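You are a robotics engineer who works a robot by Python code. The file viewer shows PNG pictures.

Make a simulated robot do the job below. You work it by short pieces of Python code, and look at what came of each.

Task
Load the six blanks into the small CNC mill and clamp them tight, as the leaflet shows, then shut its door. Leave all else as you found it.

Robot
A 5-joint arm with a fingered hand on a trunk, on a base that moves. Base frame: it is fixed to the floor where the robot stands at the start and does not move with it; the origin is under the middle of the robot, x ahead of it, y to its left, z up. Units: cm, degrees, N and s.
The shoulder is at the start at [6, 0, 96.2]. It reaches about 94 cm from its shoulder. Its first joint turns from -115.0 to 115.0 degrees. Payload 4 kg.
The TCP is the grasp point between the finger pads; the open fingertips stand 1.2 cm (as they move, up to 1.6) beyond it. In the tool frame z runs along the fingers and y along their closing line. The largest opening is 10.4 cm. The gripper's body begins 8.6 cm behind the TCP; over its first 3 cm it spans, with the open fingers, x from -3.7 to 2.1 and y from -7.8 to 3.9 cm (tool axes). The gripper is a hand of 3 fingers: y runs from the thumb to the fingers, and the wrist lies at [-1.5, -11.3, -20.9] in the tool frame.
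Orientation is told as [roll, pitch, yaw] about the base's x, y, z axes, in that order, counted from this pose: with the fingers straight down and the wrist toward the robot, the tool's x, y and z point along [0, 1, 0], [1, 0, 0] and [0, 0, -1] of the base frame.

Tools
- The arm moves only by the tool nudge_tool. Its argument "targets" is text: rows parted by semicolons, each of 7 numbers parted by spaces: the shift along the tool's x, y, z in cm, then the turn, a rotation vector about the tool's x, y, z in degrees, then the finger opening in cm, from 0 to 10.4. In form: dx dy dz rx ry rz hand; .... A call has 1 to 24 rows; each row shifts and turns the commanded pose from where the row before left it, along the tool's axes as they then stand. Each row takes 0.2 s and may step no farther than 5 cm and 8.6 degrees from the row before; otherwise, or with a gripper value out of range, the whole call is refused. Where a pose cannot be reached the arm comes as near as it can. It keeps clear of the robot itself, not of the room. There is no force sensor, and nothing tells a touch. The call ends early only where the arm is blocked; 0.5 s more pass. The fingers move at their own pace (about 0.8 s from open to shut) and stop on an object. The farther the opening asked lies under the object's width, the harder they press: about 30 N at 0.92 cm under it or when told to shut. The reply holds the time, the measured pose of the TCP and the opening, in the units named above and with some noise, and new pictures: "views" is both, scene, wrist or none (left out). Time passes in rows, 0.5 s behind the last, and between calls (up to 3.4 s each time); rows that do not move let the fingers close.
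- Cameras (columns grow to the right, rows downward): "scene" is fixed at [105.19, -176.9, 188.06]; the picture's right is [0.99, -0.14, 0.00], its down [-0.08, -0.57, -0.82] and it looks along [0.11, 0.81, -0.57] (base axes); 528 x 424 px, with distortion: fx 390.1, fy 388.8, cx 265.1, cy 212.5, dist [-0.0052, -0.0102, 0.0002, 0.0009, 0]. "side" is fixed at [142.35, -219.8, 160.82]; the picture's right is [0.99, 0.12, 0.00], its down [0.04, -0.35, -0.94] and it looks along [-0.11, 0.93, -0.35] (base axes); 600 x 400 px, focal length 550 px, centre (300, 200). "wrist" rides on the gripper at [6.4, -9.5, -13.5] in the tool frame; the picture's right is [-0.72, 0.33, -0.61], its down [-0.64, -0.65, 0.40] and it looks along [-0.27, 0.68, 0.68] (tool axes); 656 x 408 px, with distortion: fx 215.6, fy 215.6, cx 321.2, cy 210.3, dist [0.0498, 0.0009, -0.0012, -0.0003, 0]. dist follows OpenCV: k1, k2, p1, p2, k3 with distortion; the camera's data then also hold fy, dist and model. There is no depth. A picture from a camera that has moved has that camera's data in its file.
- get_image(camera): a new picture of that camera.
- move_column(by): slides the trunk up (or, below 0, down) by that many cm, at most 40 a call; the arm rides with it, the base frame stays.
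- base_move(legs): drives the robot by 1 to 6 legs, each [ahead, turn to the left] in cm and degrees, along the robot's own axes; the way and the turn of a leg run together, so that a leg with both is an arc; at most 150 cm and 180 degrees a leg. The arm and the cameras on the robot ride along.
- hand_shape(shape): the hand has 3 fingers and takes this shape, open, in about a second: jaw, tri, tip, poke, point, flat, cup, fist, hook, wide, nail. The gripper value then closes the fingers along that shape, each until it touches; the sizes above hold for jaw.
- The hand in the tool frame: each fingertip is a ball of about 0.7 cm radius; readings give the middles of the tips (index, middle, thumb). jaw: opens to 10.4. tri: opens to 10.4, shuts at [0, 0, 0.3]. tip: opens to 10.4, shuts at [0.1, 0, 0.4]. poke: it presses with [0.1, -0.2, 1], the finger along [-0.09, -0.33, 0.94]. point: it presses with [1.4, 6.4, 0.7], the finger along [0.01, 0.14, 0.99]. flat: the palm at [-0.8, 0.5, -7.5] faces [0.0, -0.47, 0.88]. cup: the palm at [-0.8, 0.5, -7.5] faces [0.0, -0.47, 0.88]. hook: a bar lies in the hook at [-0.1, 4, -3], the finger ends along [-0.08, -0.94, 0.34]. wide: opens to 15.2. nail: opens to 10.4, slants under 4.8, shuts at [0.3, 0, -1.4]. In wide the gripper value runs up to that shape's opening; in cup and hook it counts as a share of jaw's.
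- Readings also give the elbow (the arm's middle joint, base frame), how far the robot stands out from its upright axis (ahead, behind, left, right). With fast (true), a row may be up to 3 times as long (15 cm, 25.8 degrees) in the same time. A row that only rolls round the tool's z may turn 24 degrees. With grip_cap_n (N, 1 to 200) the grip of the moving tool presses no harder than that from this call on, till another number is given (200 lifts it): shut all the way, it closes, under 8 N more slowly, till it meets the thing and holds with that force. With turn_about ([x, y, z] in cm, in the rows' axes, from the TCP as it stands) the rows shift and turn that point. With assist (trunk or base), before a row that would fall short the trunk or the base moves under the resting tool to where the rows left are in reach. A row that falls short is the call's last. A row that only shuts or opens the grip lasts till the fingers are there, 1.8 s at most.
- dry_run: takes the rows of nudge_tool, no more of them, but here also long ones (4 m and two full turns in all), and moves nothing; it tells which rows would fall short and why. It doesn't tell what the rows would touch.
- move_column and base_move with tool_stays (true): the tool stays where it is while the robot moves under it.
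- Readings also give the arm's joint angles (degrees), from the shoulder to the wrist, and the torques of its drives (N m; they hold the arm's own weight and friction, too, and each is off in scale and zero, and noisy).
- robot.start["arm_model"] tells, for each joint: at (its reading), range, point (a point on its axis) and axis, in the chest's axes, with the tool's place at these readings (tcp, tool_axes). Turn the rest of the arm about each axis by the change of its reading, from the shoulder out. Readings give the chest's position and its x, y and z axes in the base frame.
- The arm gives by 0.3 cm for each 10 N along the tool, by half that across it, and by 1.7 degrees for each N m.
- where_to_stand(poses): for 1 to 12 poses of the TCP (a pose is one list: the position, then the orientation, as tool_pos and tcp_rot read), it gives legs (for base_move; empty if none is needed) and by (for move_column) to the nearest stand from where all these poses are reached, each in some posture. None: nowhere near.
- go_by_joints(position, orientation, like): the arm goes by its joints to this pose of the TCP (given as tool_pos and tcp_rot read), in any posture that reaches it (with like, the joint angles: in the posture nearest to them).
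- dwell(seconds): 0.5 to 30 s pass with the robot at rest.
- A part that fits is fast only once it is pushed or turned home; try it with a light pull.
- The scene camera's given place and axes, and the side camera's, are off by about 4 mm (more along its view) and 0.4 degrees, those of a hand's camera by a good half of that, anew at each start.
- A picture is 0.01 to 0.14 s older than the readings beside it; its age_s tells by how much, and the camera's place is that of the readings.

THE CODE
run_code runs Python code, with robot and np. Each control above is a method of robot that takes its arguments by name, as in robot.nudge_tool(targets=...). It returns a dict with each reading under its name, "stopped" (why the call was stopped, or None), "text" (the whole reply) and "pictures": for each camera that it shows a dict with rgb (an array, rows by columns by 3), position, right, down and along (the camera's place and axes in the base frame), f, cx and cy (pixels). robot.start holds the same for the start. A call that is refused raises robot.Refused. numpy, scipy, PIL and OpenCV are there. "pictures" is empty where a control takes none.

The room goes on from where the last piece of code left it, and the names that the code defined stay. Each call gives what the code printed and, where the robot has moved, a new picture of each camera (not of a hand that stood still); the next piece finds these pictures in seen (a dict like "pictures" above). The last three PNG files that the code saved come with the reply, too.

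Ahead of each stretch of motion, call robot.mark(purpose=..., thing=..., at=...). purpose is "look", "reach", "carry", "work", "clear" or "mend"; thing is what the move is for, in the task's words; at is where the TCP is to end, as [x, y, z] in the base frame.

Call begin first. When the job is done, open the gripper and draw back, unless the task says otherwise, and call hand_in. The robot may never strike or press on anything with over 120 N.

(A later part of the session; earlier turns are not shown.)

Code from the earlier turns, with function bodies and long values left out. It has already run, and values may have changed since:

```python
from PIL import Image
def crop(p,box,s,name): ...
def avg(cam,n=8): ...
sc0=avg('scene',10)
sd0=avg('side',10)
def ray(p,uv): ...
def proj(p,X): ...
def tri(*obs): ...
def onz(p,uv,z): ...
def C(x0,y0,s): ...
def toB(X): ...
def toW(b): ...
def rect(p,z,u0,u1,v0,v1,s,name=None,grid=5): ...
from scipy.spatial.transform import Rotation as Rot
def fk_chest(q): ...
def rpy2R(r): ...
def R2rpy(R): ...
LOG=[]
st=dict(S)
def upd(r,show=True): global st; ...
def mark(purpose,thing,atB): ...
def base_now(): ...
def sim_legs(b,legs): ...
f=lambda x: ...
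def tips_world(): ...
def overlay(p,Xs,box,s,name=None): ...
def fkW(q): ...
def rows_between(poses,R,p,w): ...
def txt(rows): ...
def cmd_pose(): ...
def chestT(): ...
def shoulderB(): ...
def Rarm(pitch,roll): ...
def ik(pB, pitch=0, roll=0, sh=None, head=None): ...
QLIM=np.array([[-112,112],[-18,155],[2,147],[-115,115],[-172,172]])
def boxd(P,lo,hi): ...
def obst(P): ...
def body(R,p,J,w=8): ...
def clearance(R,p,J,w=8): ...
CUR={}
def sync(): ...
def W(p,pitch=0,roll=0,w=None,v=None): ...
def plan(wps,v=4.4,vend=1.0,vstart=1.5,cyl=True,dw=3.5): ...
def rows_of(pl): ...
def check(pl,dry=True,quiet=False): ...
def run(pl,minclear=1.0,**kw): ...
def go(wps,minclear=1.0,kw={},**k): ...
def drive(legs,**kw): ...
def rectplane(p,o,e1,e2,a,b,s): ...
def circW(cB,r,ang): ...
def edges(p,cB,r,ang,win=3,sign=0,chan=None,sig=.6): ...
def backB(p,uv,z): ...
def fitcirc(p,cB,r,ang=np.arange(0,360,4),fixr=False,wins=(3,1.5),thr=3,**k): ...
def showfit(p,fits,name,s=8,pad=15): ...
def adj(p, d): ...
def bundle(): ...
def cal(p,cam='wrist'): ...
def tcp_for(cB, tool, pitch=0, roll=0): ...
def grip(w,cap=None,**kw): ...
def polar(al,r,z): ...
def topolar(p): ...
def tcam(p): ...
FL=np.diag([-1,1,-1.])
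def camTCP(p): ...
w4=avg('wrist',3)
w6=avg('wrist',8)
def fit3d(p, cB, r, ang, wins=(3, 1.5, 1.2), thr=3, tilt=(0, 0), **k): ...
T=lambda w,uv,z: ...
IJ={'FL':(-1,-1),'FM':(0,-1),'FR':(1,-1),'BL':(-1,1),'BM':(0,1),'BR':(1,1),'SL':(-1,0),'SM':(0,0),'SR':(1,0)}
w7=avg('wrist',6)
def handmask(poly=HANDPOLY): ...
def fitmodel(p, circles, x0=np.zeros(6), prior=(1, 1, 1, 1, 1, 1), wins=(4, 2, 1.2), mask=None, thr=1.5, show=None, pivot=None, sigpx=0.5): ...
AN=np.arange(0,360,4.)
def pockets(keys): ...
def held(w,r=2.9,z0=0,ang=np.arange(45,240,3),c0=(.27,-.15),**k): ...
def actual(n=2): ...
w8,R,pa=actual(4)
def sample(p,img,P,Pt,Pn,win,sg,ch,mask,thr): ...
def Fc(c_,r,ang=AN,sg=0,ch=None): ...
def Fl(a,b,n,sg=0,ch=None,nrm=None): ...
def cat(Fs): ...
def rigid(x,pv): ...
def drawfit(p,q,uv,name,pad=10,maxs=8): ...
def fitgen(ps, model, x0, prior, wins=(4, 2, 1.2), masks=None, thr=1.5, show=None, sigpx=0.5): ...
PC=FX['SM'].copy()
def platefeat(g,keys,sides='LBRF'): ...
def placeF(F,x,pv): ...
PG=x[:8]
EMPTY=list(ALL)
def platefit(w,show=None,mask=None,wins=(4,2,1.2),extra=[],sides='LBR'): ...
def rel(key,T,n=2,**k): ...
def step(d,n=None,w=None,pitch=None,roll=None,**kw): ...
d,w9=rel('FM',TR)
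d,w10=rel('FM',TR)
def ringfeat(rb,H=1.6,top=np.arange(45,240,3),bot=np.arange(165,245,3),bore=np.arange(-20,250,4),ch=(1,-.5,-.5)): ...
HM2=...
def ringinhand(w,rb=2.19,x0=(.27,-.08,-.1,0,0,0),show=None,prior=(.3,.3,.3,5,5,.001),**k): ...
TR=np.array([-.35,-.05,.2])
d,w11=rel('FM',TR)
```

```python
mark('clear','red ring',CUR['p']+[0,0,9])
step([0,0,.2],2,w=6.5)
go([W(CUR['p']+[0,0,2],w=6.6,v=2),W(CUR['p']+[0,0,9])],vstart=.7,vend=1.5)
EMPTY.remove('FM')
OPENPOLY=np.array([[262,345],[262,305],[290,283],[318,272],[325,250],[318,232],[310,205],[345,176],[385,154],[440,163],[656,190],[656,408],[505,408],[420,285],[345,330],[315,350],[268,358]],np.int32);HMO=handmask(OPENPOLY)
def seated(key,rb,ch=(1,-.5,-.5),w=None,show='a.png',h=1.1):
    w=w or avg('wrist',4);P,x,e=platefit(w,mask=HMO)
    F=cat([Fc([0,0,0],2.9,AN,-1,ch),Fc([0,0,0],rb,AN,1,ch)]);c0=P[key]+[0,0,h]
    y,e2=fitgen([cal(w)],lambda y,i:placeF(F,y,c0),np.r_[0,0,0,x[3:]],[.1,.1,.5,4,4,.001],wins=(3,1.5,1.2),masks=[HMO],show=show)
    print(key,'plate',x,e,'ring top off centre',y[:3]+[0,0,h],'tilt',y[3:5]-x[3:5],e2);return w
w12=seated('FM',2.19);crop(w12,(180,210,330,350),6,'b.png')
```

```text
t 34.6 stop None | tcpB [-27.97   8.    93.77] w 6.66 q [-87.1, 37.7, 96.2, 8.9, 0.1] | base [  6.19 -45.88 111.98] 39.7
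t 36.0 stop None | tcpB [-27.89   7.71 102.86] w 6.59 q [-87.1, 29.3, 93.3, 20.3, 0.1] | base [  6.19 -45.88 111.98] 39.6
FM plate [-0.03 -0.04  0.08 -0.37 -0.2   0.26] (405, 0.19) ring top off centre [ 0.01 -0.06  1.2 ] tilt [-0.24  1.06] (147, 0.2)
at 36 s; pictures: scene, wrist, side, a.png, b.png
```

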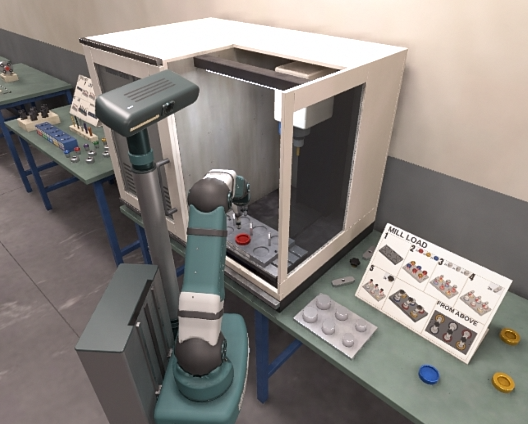

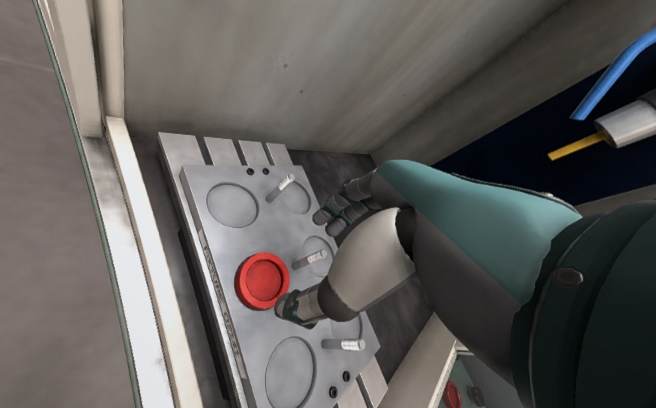

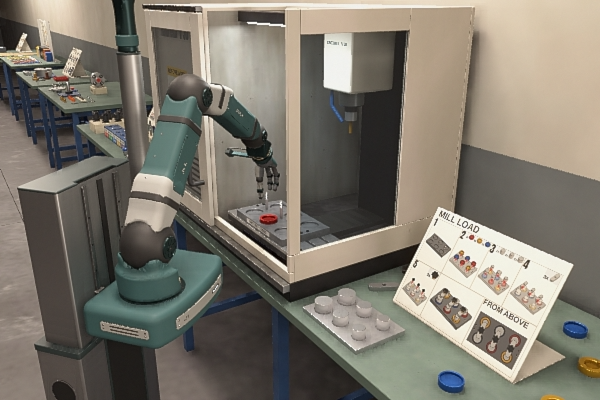

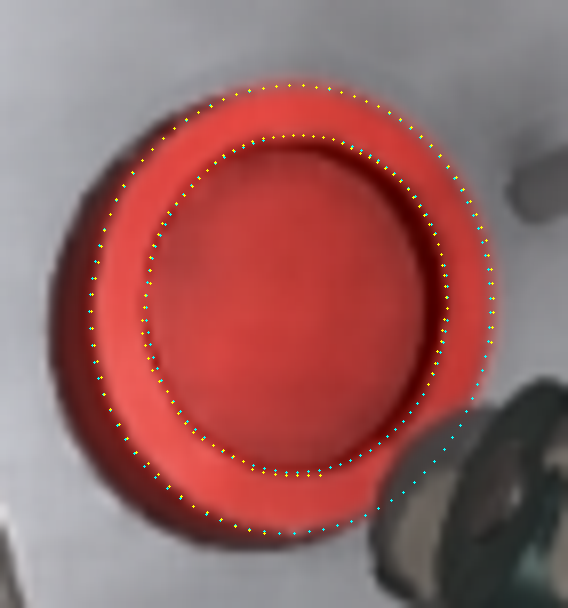

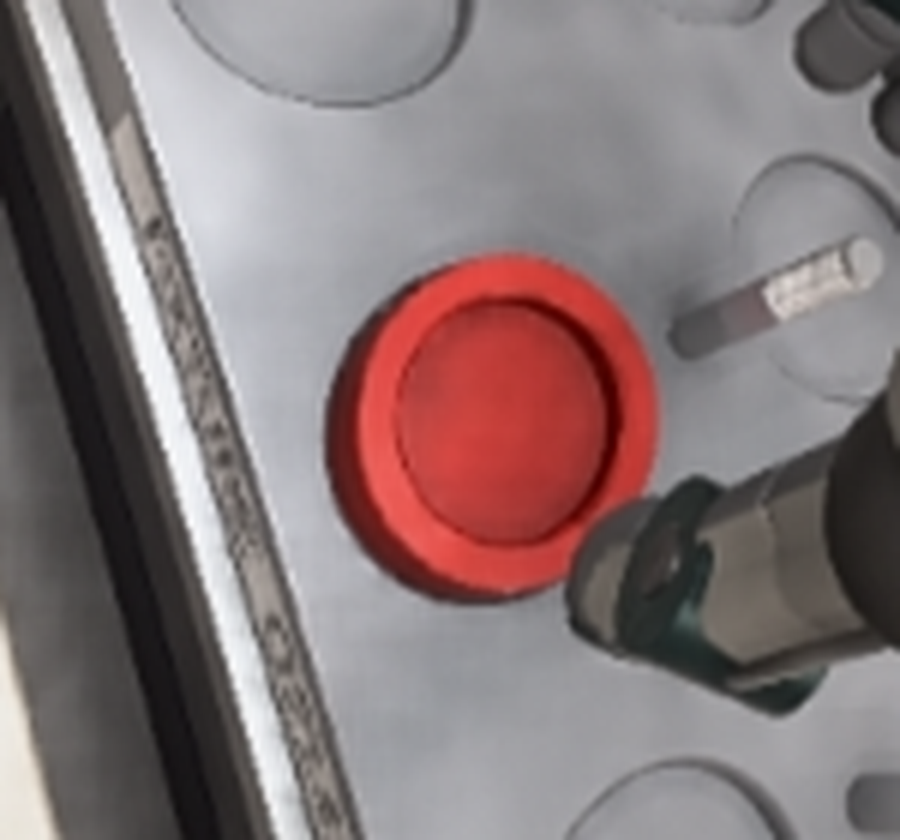

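```python
blue1=fitcirc(cal(sc0,'scene'),[48.5,12.3,79.65],2.9,sign=-1,chan=[-.5,-.5,1],wins=(1.5,1),ang=np.arange(30,220,5),fixr=True)[0];print(blue1,topolar(blue1))
def OUT(z=104,pt=10): return [W(polar(124,42,z+.5),pitch=pt*.5),W(polar(108,33,z+1),pitch=pt),W(polar(88,36,z),pitch=pt*.7)]
def IN(z=104,pt=10): return OUT(z,pt)[::-1]
g=tcp_for(blue1+[0,0,6],[-.25,0,0])
pl=plan(OUT()+[W(polar(62,58,93),w=7.8),W(g)]);check(pl)
mark('reach','blue ring',g);run(pl)
w13=avg('wrist',4)
BL_=(-.5,-.5,1);GO_=(.6,.4,-1);RD_=(1,-.5,-.5)
def ringtable(w,c0,rb,ch,show='a.png',z=79.65,mask=None,wins=(4,2,1.2)):
    F=cat([Fc([0,0,0],2.9,AN,-1,ch),Fc([0,0,0],rb,AN,1,ch)]);c0=np.r_[c0[:2],z]
    y,e=fitgen([cal(w)],lambda y,i:placeF(F,y,c0),np.zeros(6),[1,1,.08,.3,.3,.001],wins=wins,masks=[HMO if mask is None else mask],show=show);print('ring',c0+y[:3],e);return c0+y[:3]
print(fitcirc(cal(w13),blue1,2.6,sign=1,chan=BL_,wins=(2,1.2),ang=np.arange(-20,120,4))[:3])
b1=ringtable(w13,blue1,2.6,BL_)
```

```text
[48.54 12.42 79.65] (np.float64(55.367042591118846), np.float64(66.06699752460906))
24 rows; q [-87. -15.  88.   3.   0.] [-15.  50. 142.  26.   0.] ok clear 3.4 ('right wall', 'finger', 7) every row is in reach
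t 41.3 stop None | tcpB [48.31 12.51 85.74] w 7.77 q [-14.9, 50.1, 88.6, 4.6, 0.1] | base [  6.19 -45.88 111.99] 39.6
(array([48.5 , 12.35, 79.65]), np.float64(2.5238937653731583), np.float64(0.0013067852030070881))
ring [48.61 12.37 79.59] (127, 0.21)
at 41 s; pictures: scene, wrist, side, a.png
```

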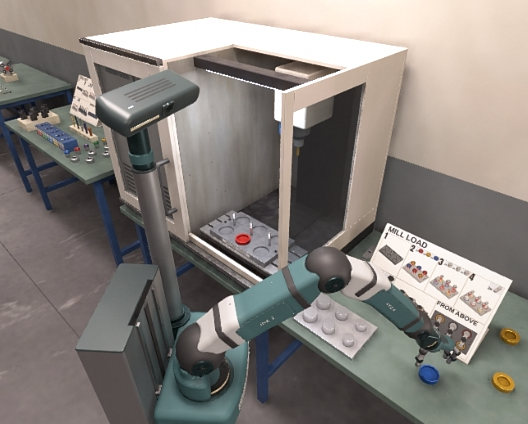

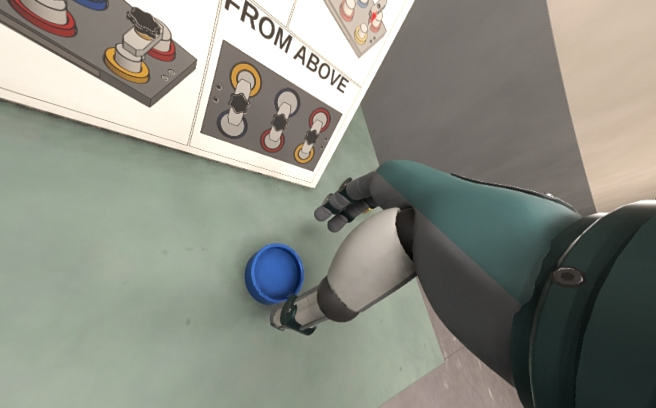

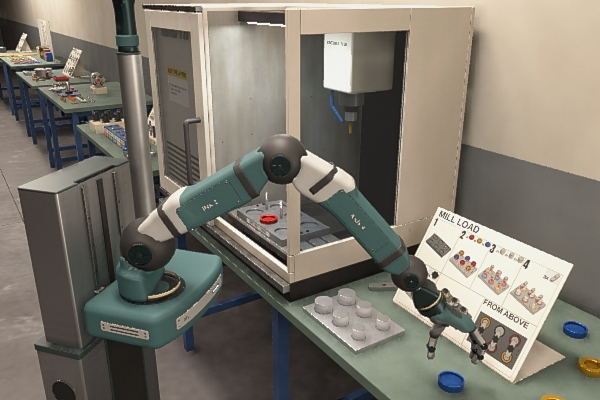

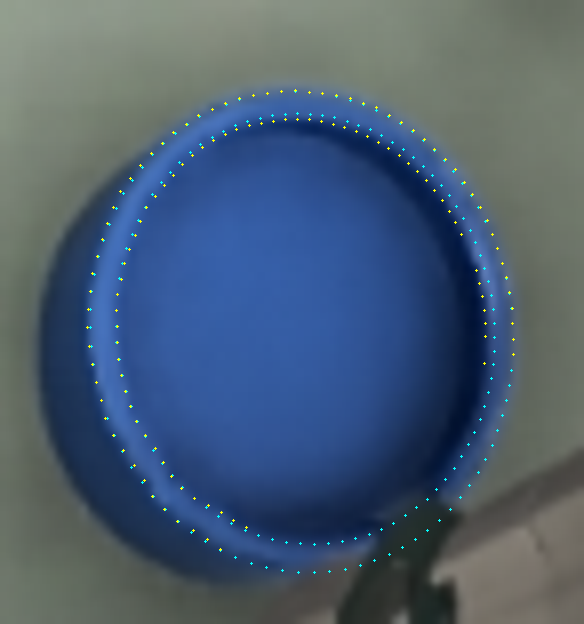

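```python
RBORE={'red':2.19,'blue':2.57,'gold':1.8};RCH={'red':RD_,'blue':BL_,'gold':GO_}
g=tcp_for(np.r_[b1[:2],79.8],[-.3,-.05,0]);mark('reach','blue ring',g)
go([W(g,v=2,w=7.4)],vend=.6)
grip(4.5,15);wg=avg('wrist',2);print(ringinhand(wg,2.57,ch=BL_,x0=(.35,-.05,-.2,0,0,0)))
assert 4.7<st['width']<5.5
FX={k:Rot.from_euler('z',.25,degrees=True).apply([i*9.6,j*PG[0],0])+PC+[0,-.05,.05] for k,(i,j) in IJ.items()}
g=tcp_for(FX['BM']+[0,0,2.3],TR);mark('carry','blue ring',g)
pl=plan([W(CUR['p']+[0,0,2.5],v=1.6),W(polar(62,58,92))]+IN(104,10)[:2]+[W(polar(122,45,104),pitch=4),W(g+[1.5,-2.4,7.7]),W(g+[0,0,4.5],v=2.5),W(g,v=1.6)],vstart=.6,vend=.6);check(pl)
run(pl)
d,w14=rel('BM',TR,3,show='a.png');print(ringinhand(w14,2.57,ch=BL_,x0=(.35,-.05,-.2,0,0,0)),st['joint torques'])
crop(w14,(230,180,380,330),6,'b.png')
```

```text
t 42.5 stop None | tcpB [48.32 12.51 80.01] w 7.44 q [-14.8, 57.5, 86.1, -0.3, 0.0] | base [  6.19 -45.88 111.99] 39.6
t 43.6 stop None | tcpB [48.26 12.53 79.85] w 5.09 q [-14.8, 57.5, 86.0, -0.4, 0.0] | base [  6.19 -45.88 111.98] 39.6
tips [[0.62, 3.15, 0.41], [-1.08, 3.19, 0.27], [-0.02, -3.45, 0.29]]
(array([ 0.44, -0.07, -0.25,  0.32, -1.3 ,  0.  ]), (133, 0.19))
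31 rows; q [-83. -15.  73.   0.   0.] [-15.  56. 142.  26.   0.] ok clear 3.0 ('right wall', 'finger', 17) every row is in reach
t 50.8 stop None | tcpB [-27.75  17.48  94.8 ] w 4.93 q [-82.5, 48.4, 74.2, 20.4, -0.2] | base [  6.19 -45.88 111.98] 39.6
BM to go [ 0.1  -0.04 -2.24] fit [ 0.06 -0.06  0.05 -0.65 -0.1   0.24] (344, 0.22)
(array([ 0.53, -0.11, -0.33, -0.95,  0.67, -0.  ]), (121, 0.2)) [-0.1, -26.98, -0.71, -7.57, 0.06, -0.82, 0.11]
at 51 s; pictures: scene, wrist, side, a.png, b.png
```

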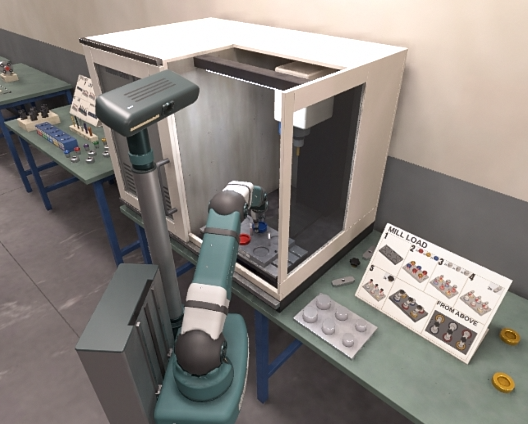

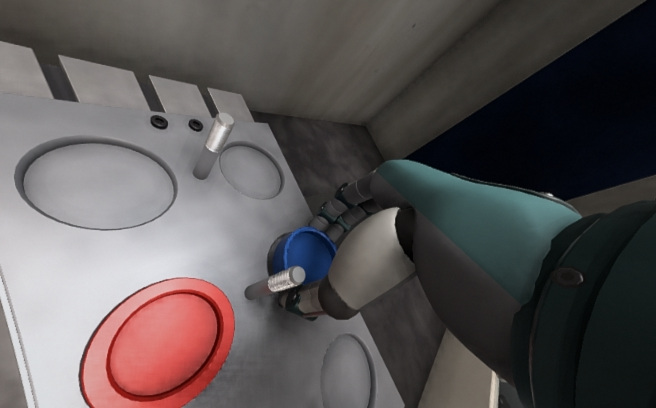

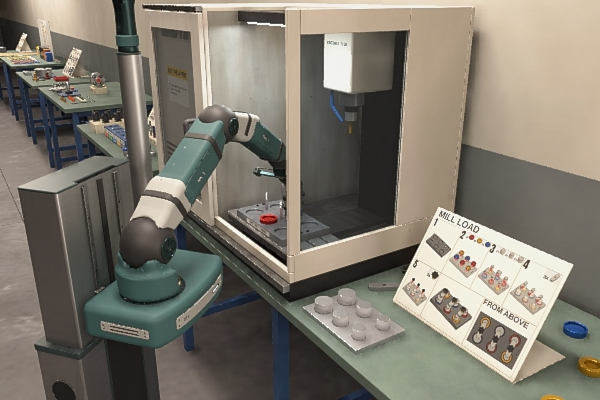

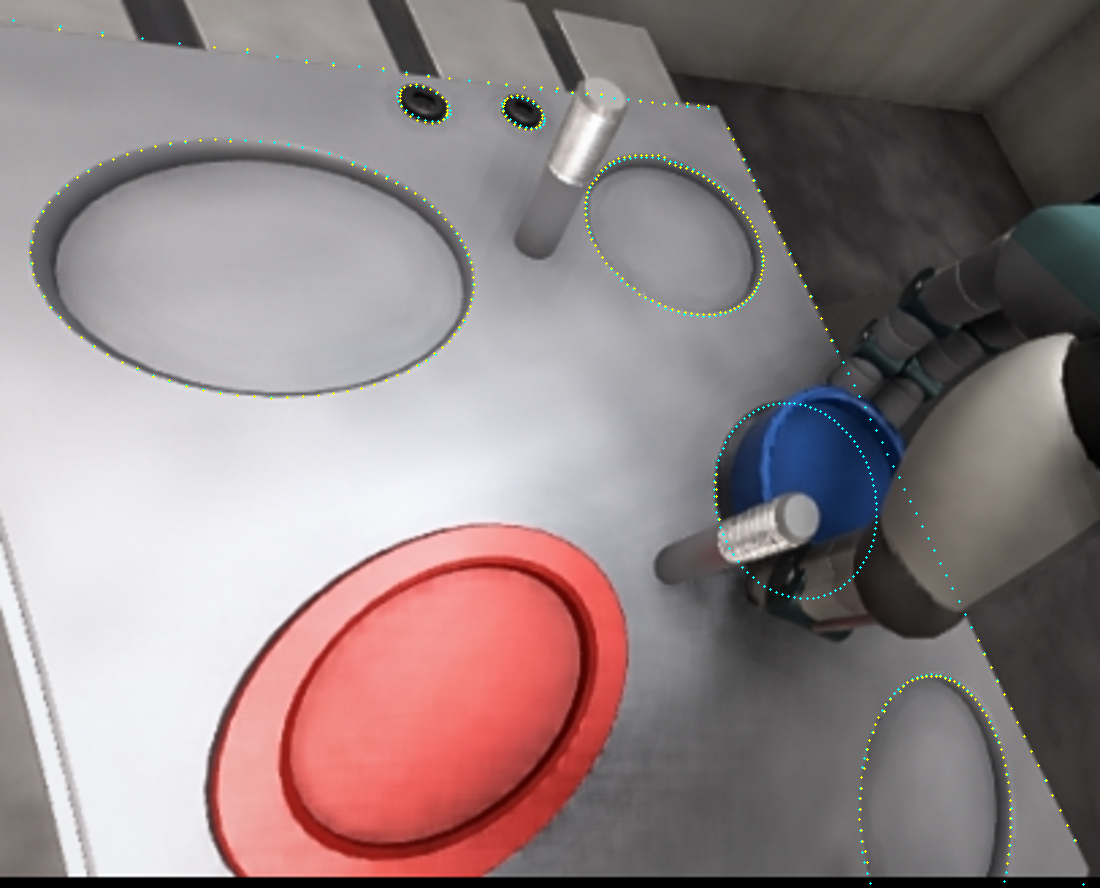

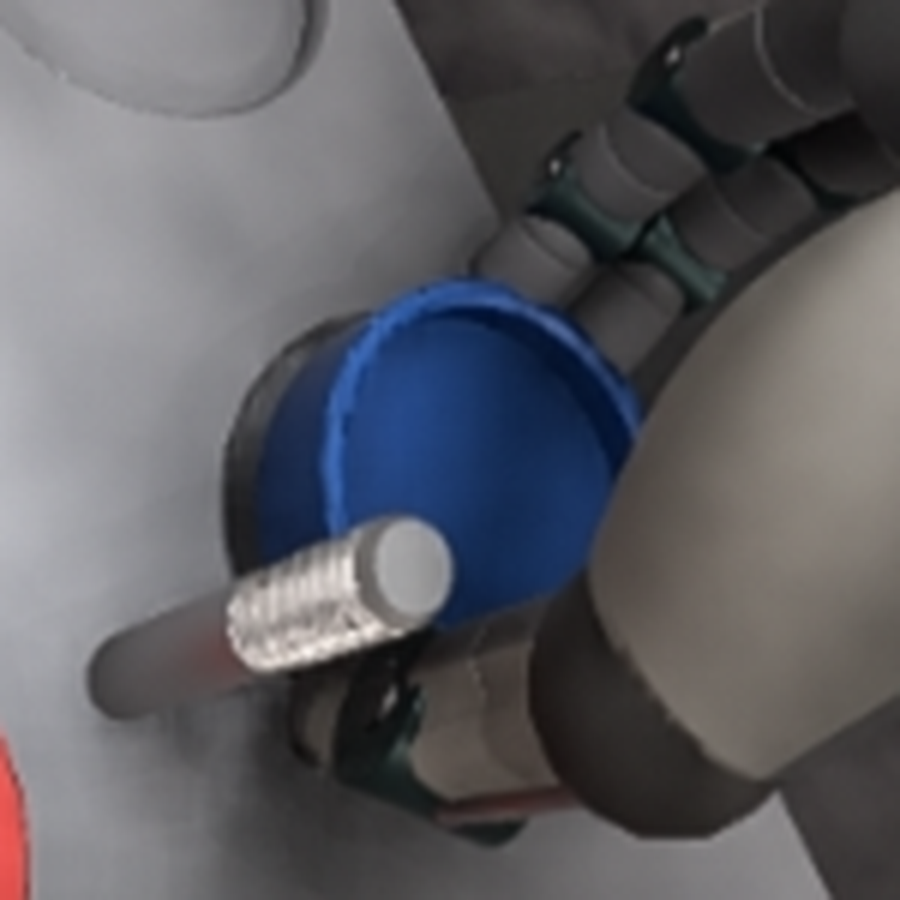

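```python
def togo(key,col,x0=(.4,-.07,-.25,0,0,0),n=3):
    w,R,pa=actual(n);P,x,e=platefit(w);y,e2=ringinhand(w,RBORE[col],ch=RCH[col],x0=x0)
    ax=FL@Rot.from_rotvec(y[3:],degrees=True).apply([0,0,1.]);foot=pa+R@(FL@y[:3]-1.6*ax);d=P[key]-foot
    print(key,'foot to go (tool)',R.T@d,'ring',y[:5],e2,'plate',e,'TCP above plate %.2f'%(pa[2]-P[key][2]),'torq',st['joint torques'][:2]);return d,pa[2]-P[key][2],w
step(CUR['R']@[.14,-.03,.4],1)
d,h,w15=togo('BM','blue')
if np.hypot(*d[:2])<.12:
    step([d[0],d[1],1.4-h],2);d,h,w15=togo('BM','blue')
crop(w15,(230,180,380,330),6,'b.png')
```

```text
t 51.2 stop None | tcpB [-28.05  17.42  94.4 ] w 4.93 q [-82.7, 48.7, 74.3, 20.0, 0.0] | base [  6.19 -45.88 111.98] 39.6
BM foot to go (tool) [-0.07  0.04  0.29] ring [ 0.52 -0.14 -0.3  -0.96  0.82] (122, 0.2) plate (333, 0.2) TCP above plate 2.19 torq [-0.2, -26.82]
t 52.0 stop None | tcpB [-27.94  17.54  93.83] w 4.93 q [-82.6, 49.3, 74.4, 19.2, -0.1] | base [  6.19 -45.88 111.99] 39.6
BM foot to go (tool) [ 0.24 -0.46 -1.01] ring [ 0.69  0.28 -0.82  0.6  -0.88] (124, 0.21) plate (331, 0.2) TCP above plate 1.42 torq [-0.41, -24.78]
at 52 s; pictures: scene, wrist, side, b.png
```

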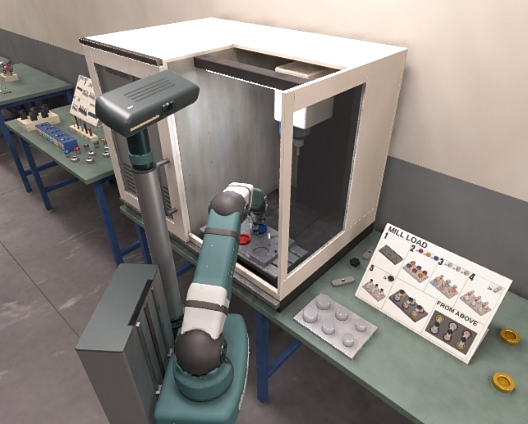

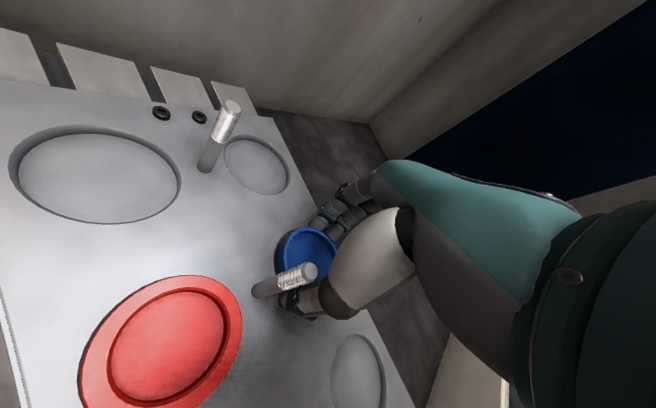

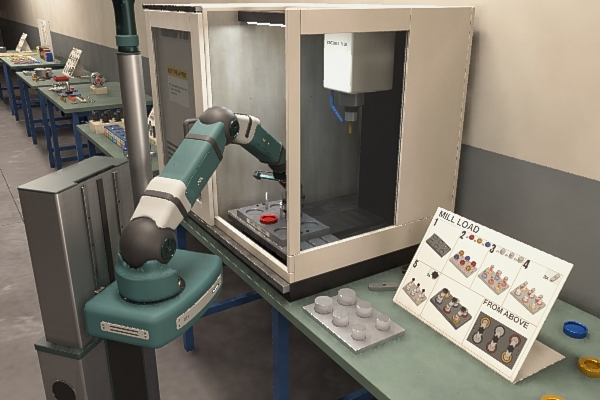

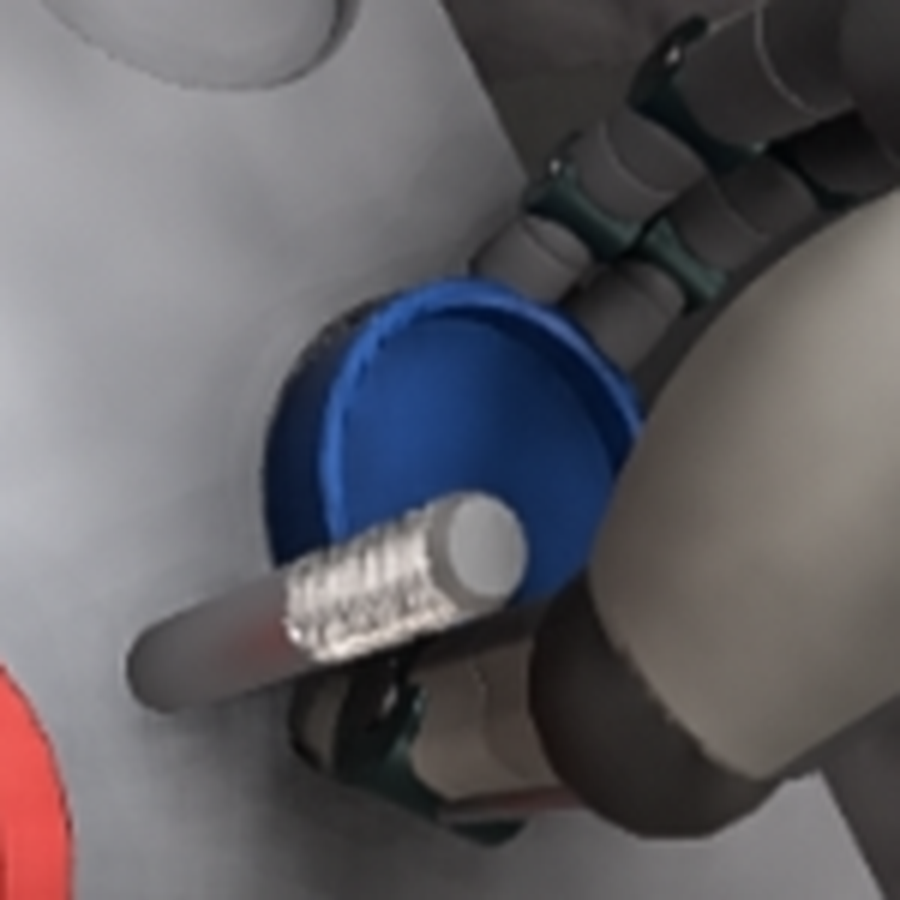

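```python
def release_up(thing,wopen,dz=9,lift=.2):
    mark('clear',thing,CUR['p']+[0,0,dz])
    pl=plan([W(CUR['p']+[0,0,lift],w=wopen,v=.5),W(CUR['p']+[0,0,2.2],v=2),W(CUR['p']+[0,0,dz])],vstart=.5,vend=1.5);return run(pl)
release_up('blue ring',6.6)
EMPTY.remove('BM')
w16=seated('BM',2.55,BL_)
ps=cal(sc0,'scene')
gold1=fitcirc(ps,[66.5,24.6,79.65],2.9,sign=-1,chan=GO_,wins=(2,1),ang=np.arange(30,220,5),fixr=True)[0]
gold2=fitcirc(ps,[62.9,44.3,79.65],2.9,sign=-1,chan=GO_,wins=(2,1),ang=np.arange(30,220,5),fixr=True)[0]
blue2=fitcirc(cal(sd0,'side'),[51.2,55.4,79.65],2.9,sign=-1,chan=BL_,wins=(2,1),ang=np.arange(30,220,5),fixr=True)[0]
print(gold1,gold2,blue2)
im=rect(cal(w12),79.65,0,45,35,70,24,grid=5);Image.fromarray(im).save('b.png');crop(w12,(420,330,540,408),9,'c.png')
```

```text
t 54.2 stop None | tcpB [-28.02  17.42 102.7 ] w 6.77 q [-82.7, 42.7, 70.9, 29.4, 0.0] | base [  6.19 -45.88 111.98] 39.6
BM plate [ 0.07 -0.13  0.25 -0.82 -0.18  0.26] (344, 0.2) ring top off centre [ 0.01 -0.02  1.22] tilt [0.78 0.46] (119, 0.2)
[66.27 24.83 79.65] [62.69 44.3  79.65] [51.24 55.77 79.65]
at 54 s; pictures: scene, wrist, side, a.png, b.png, c.png
```

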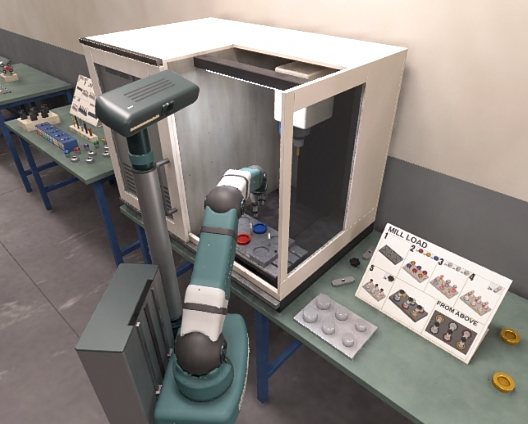

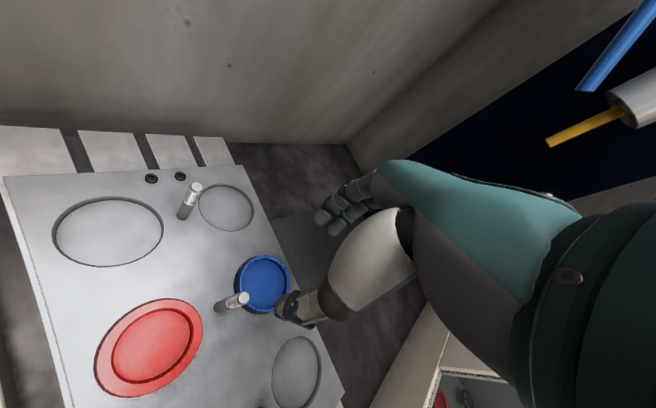

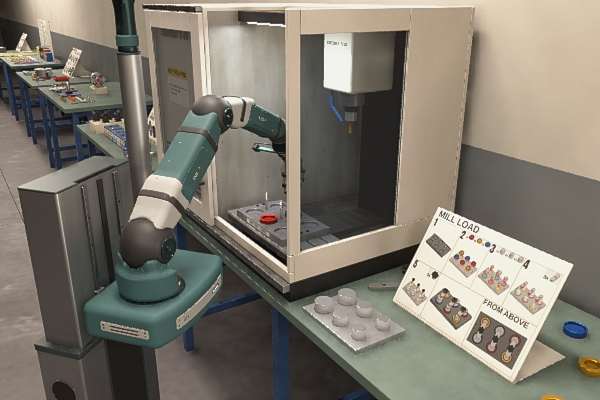

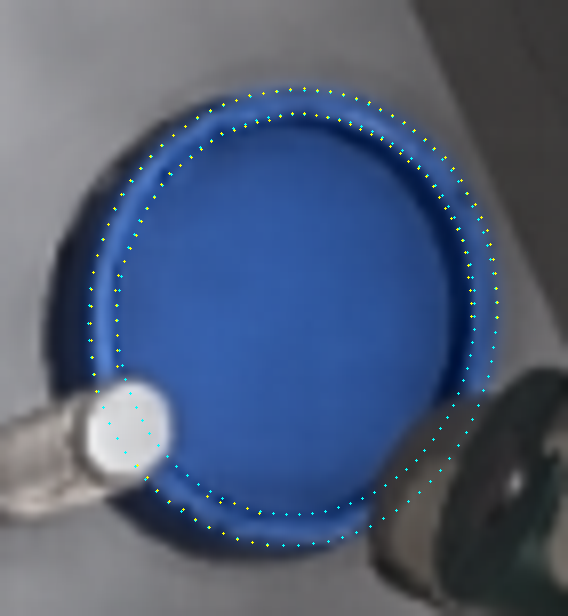

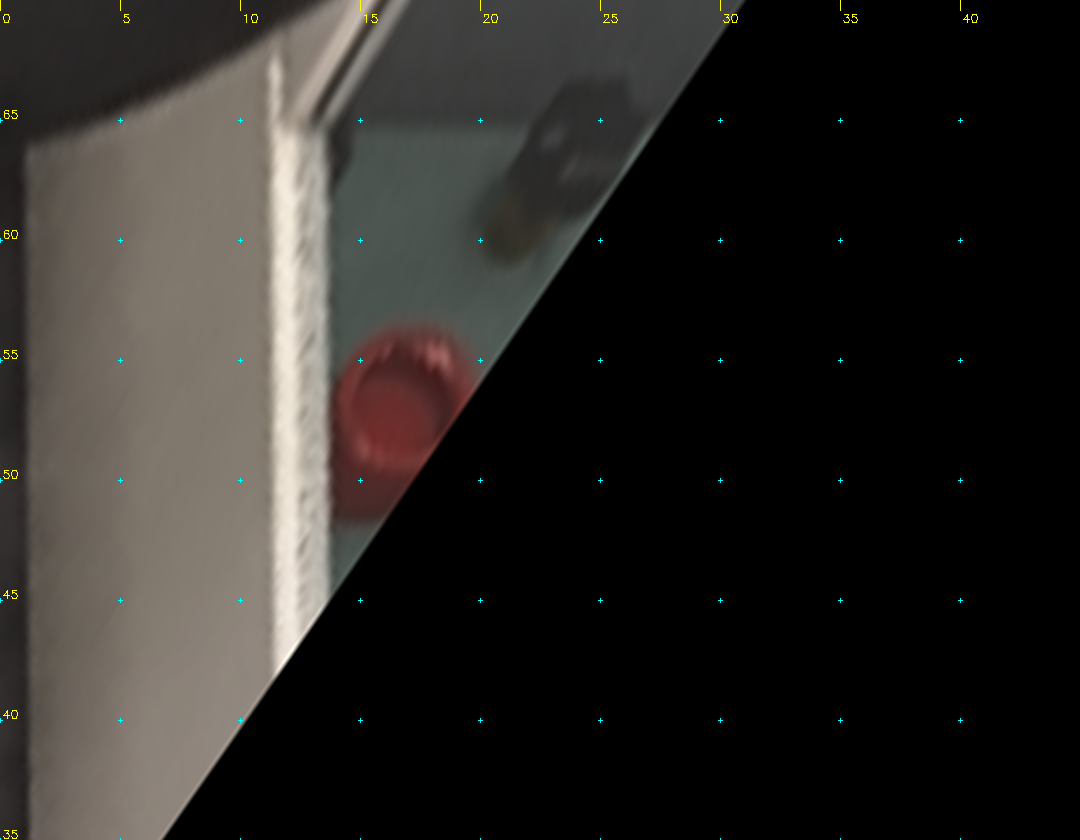

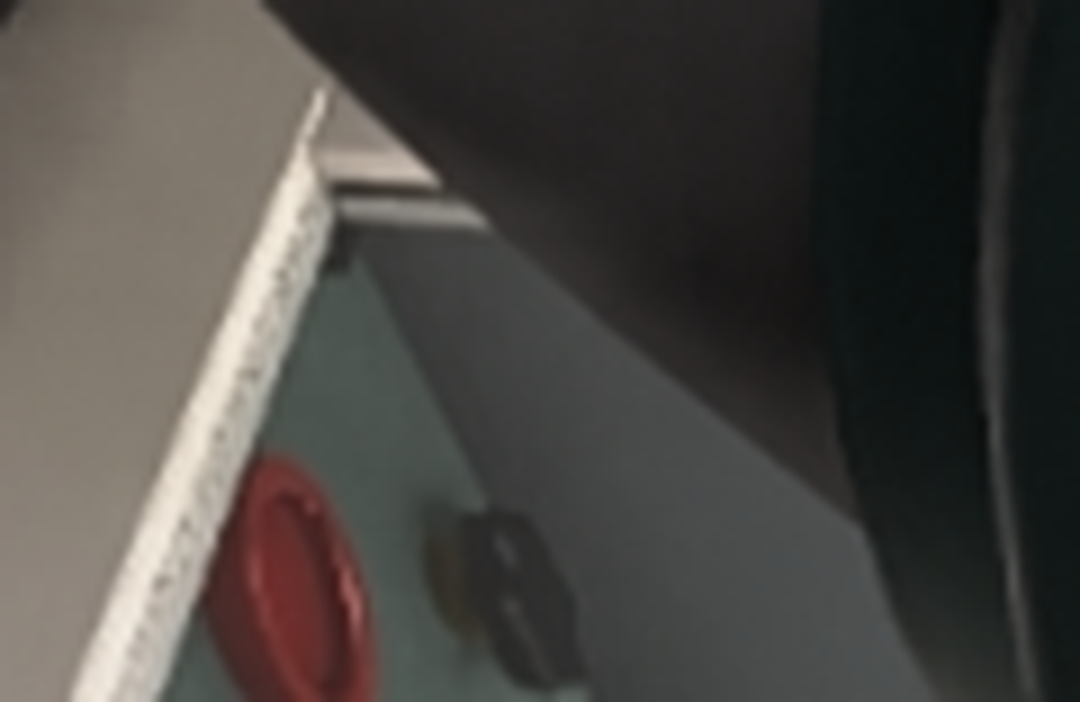

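```python
def obst(P):
    o={}
    o['right wall']=boxd(P,[-4.6,0.3,78],[-1.4,65,158]);o['left wall']=boxd(P,[-107,-2.6,78],[-52,65,158]);o['handle']=boxd(P,[-56.5,-8.4,99],[-53.8,0,123])
    o['head']=boxd(P,[-36,34,116],[-19,65,158]);o['light']=boxd(P,[-53,12,150],[-1.5,18,158]);o['sill']=boxd(P,[-53,-3,78],[-1.5,2.5,87.6]);o['wall']=66.5-P[:,1]
    e1=np.array([42.0,-.8,0]);e1/=np.linalg.norm(e1);e2=np.array([.3,14.8,26.3]);e2-=e1*(e1@e2);e2/=np.linalg.norm(e2);Q=(P-[13.9,25.6,78.2])@np.array([e1,e2,np.cross(e1,e2)]).T
    o['leaflet']=boxd(Q,[0,0,-.2],[42.1,30.2,.2]);return o
def body(R,p,J,w=8):
    S_=[];seg=lambda a,b,ra,rb,n,nm:[S_.append((a+(b-a)*t,ra+(rb-ra)*t,nm)) for t in np.linspace(0,1,n)]
    seg(J[0],J[1],5.5,5.5,8,'upper');seg(J[1],J[2],5,4.2,14,'fore');T=lambda x:p+R@np.array(x,float)
    seg(J[2],T([-1.5,-5.5,-13.1]),4,3.4,4,'wrist');seg(T([-.5,-4,-11]),T([-.4,3,-7.8]),2.6,2,4,'palm');S_.append((T([6.7,-10.2,-14.2]),2.2,'cam'));seg(T([6.7,-10.2,-14.2]),T([0,-6.5,-14]),1.3,1.5,4,'cam')
    seg(T([.4,-3,-8]),T([0,-w/2-.7,.3]),1.6,.9,5,'thumb')
    for x in(.6,-1.3): seg(T([x,w/2+.7,.3]),T([x,w/4+3.8,-4]),.9,1,3,'finger')
    return S_
h=np.radians(base_now()[2]);dv=10*np.array([np.cos(h),np.sin(h),0])
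g=gold1+[-.2,.2,6.2];mark('reach','gold ring',g)
pl=plan([W(polar(123.5,56,104),w=7.8)]+OUT()+[W(polar(55,62,93)),W(g-dv)]);check(pl);run(pl)
drive([[10,0]])
w17=avg('wrist',4)
print(fitcirc(cal(w17),gold1,1.8,sign=1,chan=GO_,wins=(3,1.2),ang=np.arange(-20,120,4))[:3])
g1=ringtable(w17,gold1,1.8,GO_);crop(w17,(0,0,656,408),2,'b.png')
```

```text
28 rows; q [-83. -15.  52.   5.   0.] [-11.  68. 142.  27.   0.] ok clear 3.6 ('right wall', 'finger', 10) every row is in reach
t 60.8 stop None | tcpB [58.56 18.43 86.2 ] w 7.89 q [-11.3, 67.9, 51.6, 23.7, -0.2] | base [  6.19 -45.88 111.99] 39.6
t 62.2 stop None | tcpB [66.44 25.09 86.04] w 7.89 q [-11.3, 67.7, 52.0, 23.3, -0.2] | base [ 14.53 -39.31 111.94] 39.4
(array([66.17, 24.93, 79.65]), np.float64(1.7129647620421016), np.float64(0.013765174124168889))
ring [66.27 24.92 79.54] (150, 0.11)
at 62 s; pictures: scene, wrist, side, a.png, b.png
```

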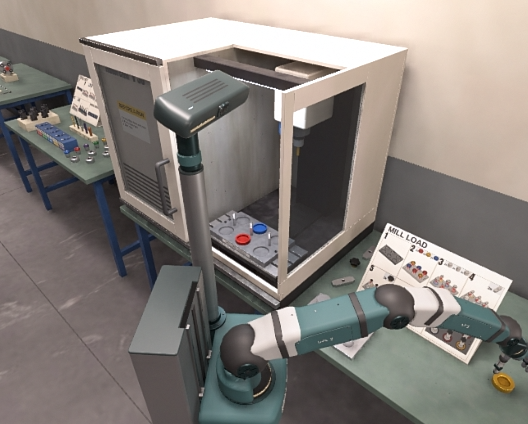

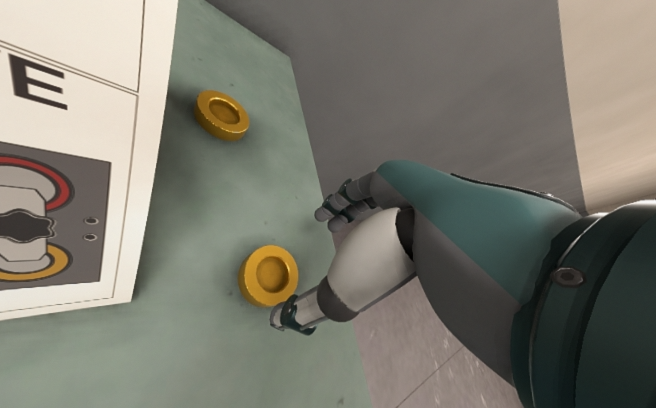

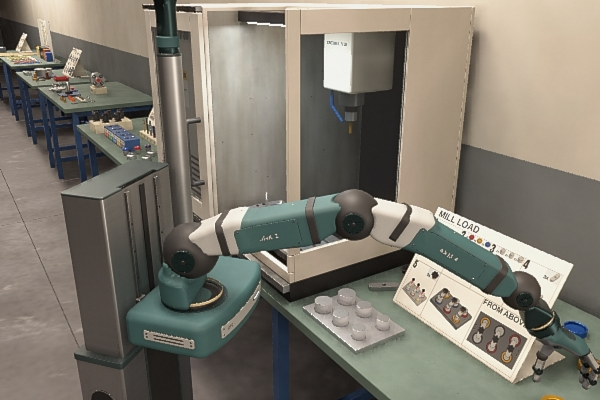

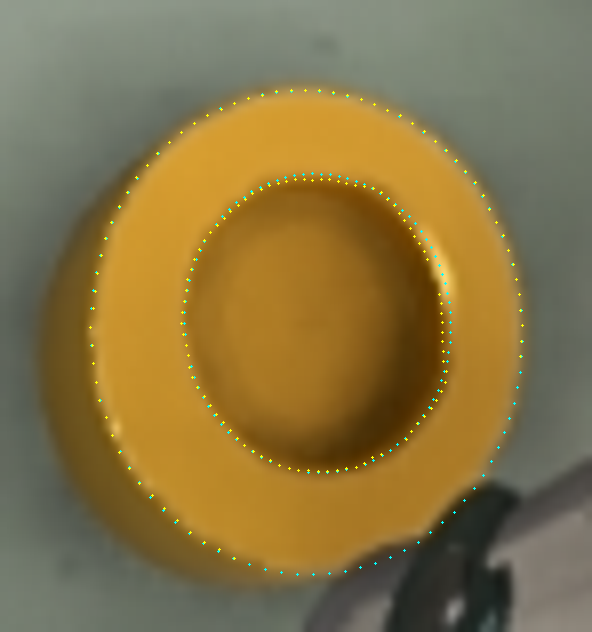

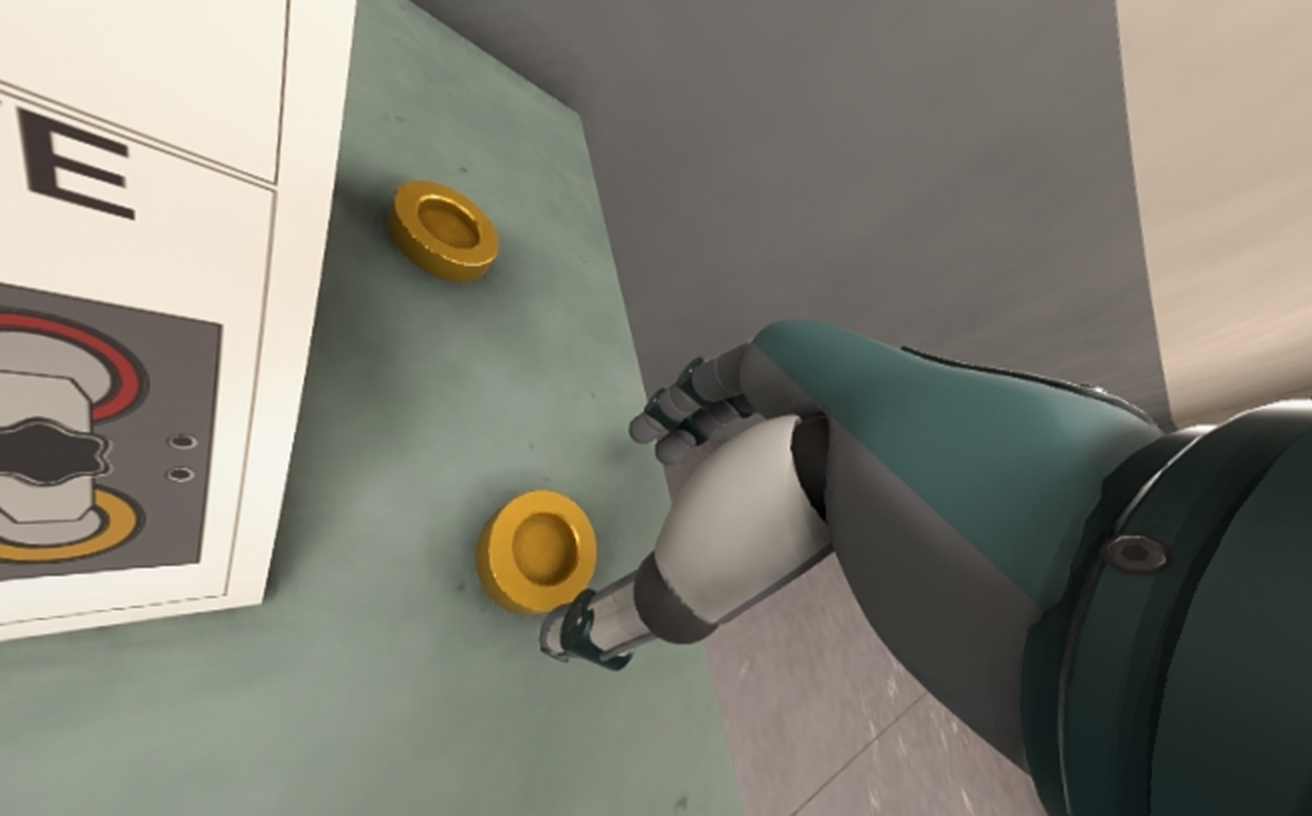

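```python
def check(pl,dry=True,quiet=False):
    q=np.array([k['q'] for k in pl]);cl=min(clearance(k['R'],k['p'],k['J'],k['w'])+(i,) for i,k in enumerate(pl))
    ok=bool((q>=QLIM[:,0]).all() and (q<=QLIM[:,1]).all());sub=[pl[i] for i in sorted(set(np.linspace(0,len(pl)-1,min(24,len(pl))).round().astype(int)))]
    t=robot.dry_run(targets=txt(rows_of(sub)))['text'].split('\n')[0] if dry and (len(pl)>4 or not quiet) else ''
    if not quiet or not ok or 'short' in t: print(len(pl),'rows; q',q.min(0).round(),q.max(0).round(),'ok' if ok else 'LIMIT','clear %.1f'%cl[0],cl[1:],t[:200])
    return ok and 'short' not in t,cl[0]
RBORE['gold']=1.76;RBORE['blue']=2.55
TR=np.array([-.4,-.07,.25])
g=tcp_for(np.r_[g1[:2],79.68],[-.3,-.05,0]);mark('reach','gold ring',g)
go([W(g,v=2,w=7.4)],vend=.6)
grip(4.5,15);wg=avg('wrist',2);print(ringinhand(wg,1.76,ch=GO_,x0=(.35,-.05,-.2,0,0,0)))
assert 4.7<st['width']<5.5
g=tcp_for(FX['BL']+[0,0,2.1],TR);print(topolar(g),topolar([-1.4,.3,0]));mark('carry','gold ring',g)
pl=plan([W(CUR['p']+[0,0,2.5],v=1.6),W(polar(56,66,92)),W(polar(85,38,104),pitch=10),W(polar(118,29.5,106),pitch=20),W(polar(134,42,104),pitch=6),W(g+[2.2,-2.1,7.7]),W(g+[0,0,4.5],v=2.5),W(g,v=1.6)],vstart=.6,vend=.6);print(check(pl))
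```

```text
t 63.4 stop None | tcpB [66.09 25.15 79.43] w 7.4 q [-11.6, 75.8, 47.4, 19.8, 0.1] | base [ 14.51 -39.32 112.08] 39.4
t 64.5 stop None | tcpB [66.07 25.14 79.42] w 5.04 q [-11.6, 75.8, 47.5, 19.7, 0.1] | base [ 14.51 -39.32 112.07] 39.4
tips [[0.61, 3.05, 0.38], [-1.09, 3.3, 0.39], [0.1, -3.37, 0.32]]
(array([ 0.55,  0.  , -0.03,  1.83,  0.28,  0.  ]), (132, 0.28))
(np.float64(136.84196326112883), np.float64(77.34037053258149)) (np.float64(119.56735929795529), np.float64(41.12170885648496))
37 rows; q [-96. -16.  48.   9.   0.] [-11.  74. 139.  40.   0.] ok clear 2.4 ('right wall', 'finger', 21) every row is in reach
(True, np.float64(2.4450429864102743))
at 65 s; pictures: scene, wrist, side
```

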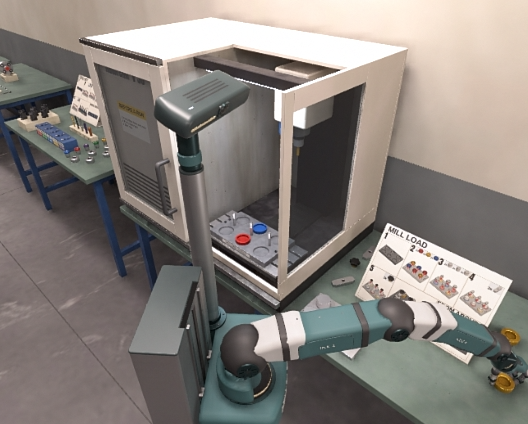

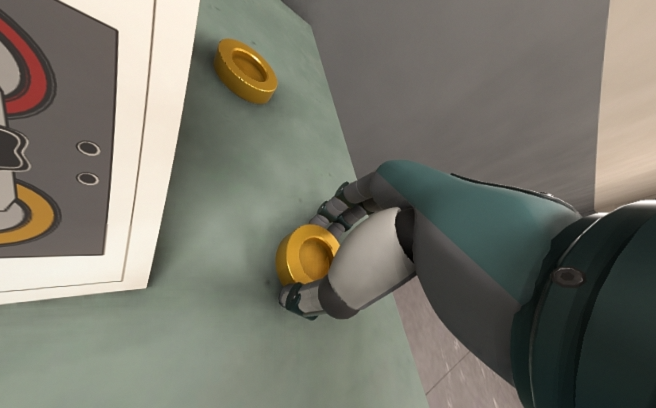

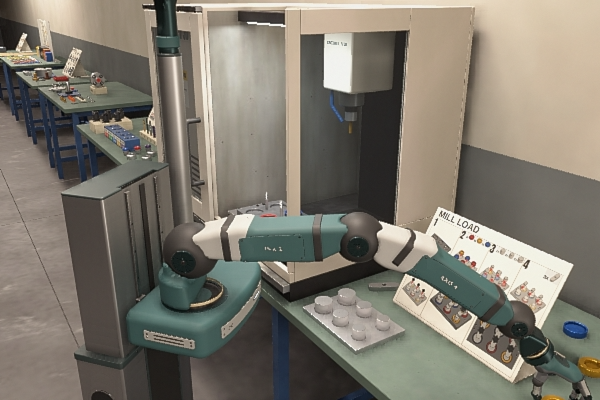

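```python
g=tcp_for(FX['BL']+[0,0,2.3],[-.5,0,.1])
pl=plan([W(CUR['p']+[0,0,2.5],v=1.6),W(polar(56,66,92)),W(polar(85,38,104),pitch=10),W(polar(118,29.5,106),pitch=20),W(polar(134,42,104),pitch=6),W(g+[2.2,-2.1,7.7]),W(g+[0,0,4.5],v=2.5),W(g,v=1.6)],vstart=.6,vend=.6)
run(pl)
d,h,w18=togo('BL','gold',x0=(.5,0,-.1,0,0,0));print(ringinhand(w18,1.76,ch=GO_,x0=(.5,0,-.1,0,0,0),show='a.png'));crop(w18,(230,180,380,330),6,'b.png')
```

```text
t 73.6 stop None | tcpB [-37.57  17.37  94.95] w 4.85 q [-96.3, 61.0, 50.3, 31.5, 0.1] | base [ 14.51 -39.32 112.07] 39.4
BL foot to go (tool) [ 0.04 -0.1   0.83] ring [ 0.63 -0.09 -0.05  0.77  1.76] (106, 0.2) plate (178, 0.18) TCP above plate 2.47 torq [-0.1, -29.45]
(array([ 0.63, -0.09, -0.05,  0.77,  1.76, -0.  ]), (106, 0.2))
at 74 s; pictures: scene, wrist, side, a.png, b.png
```

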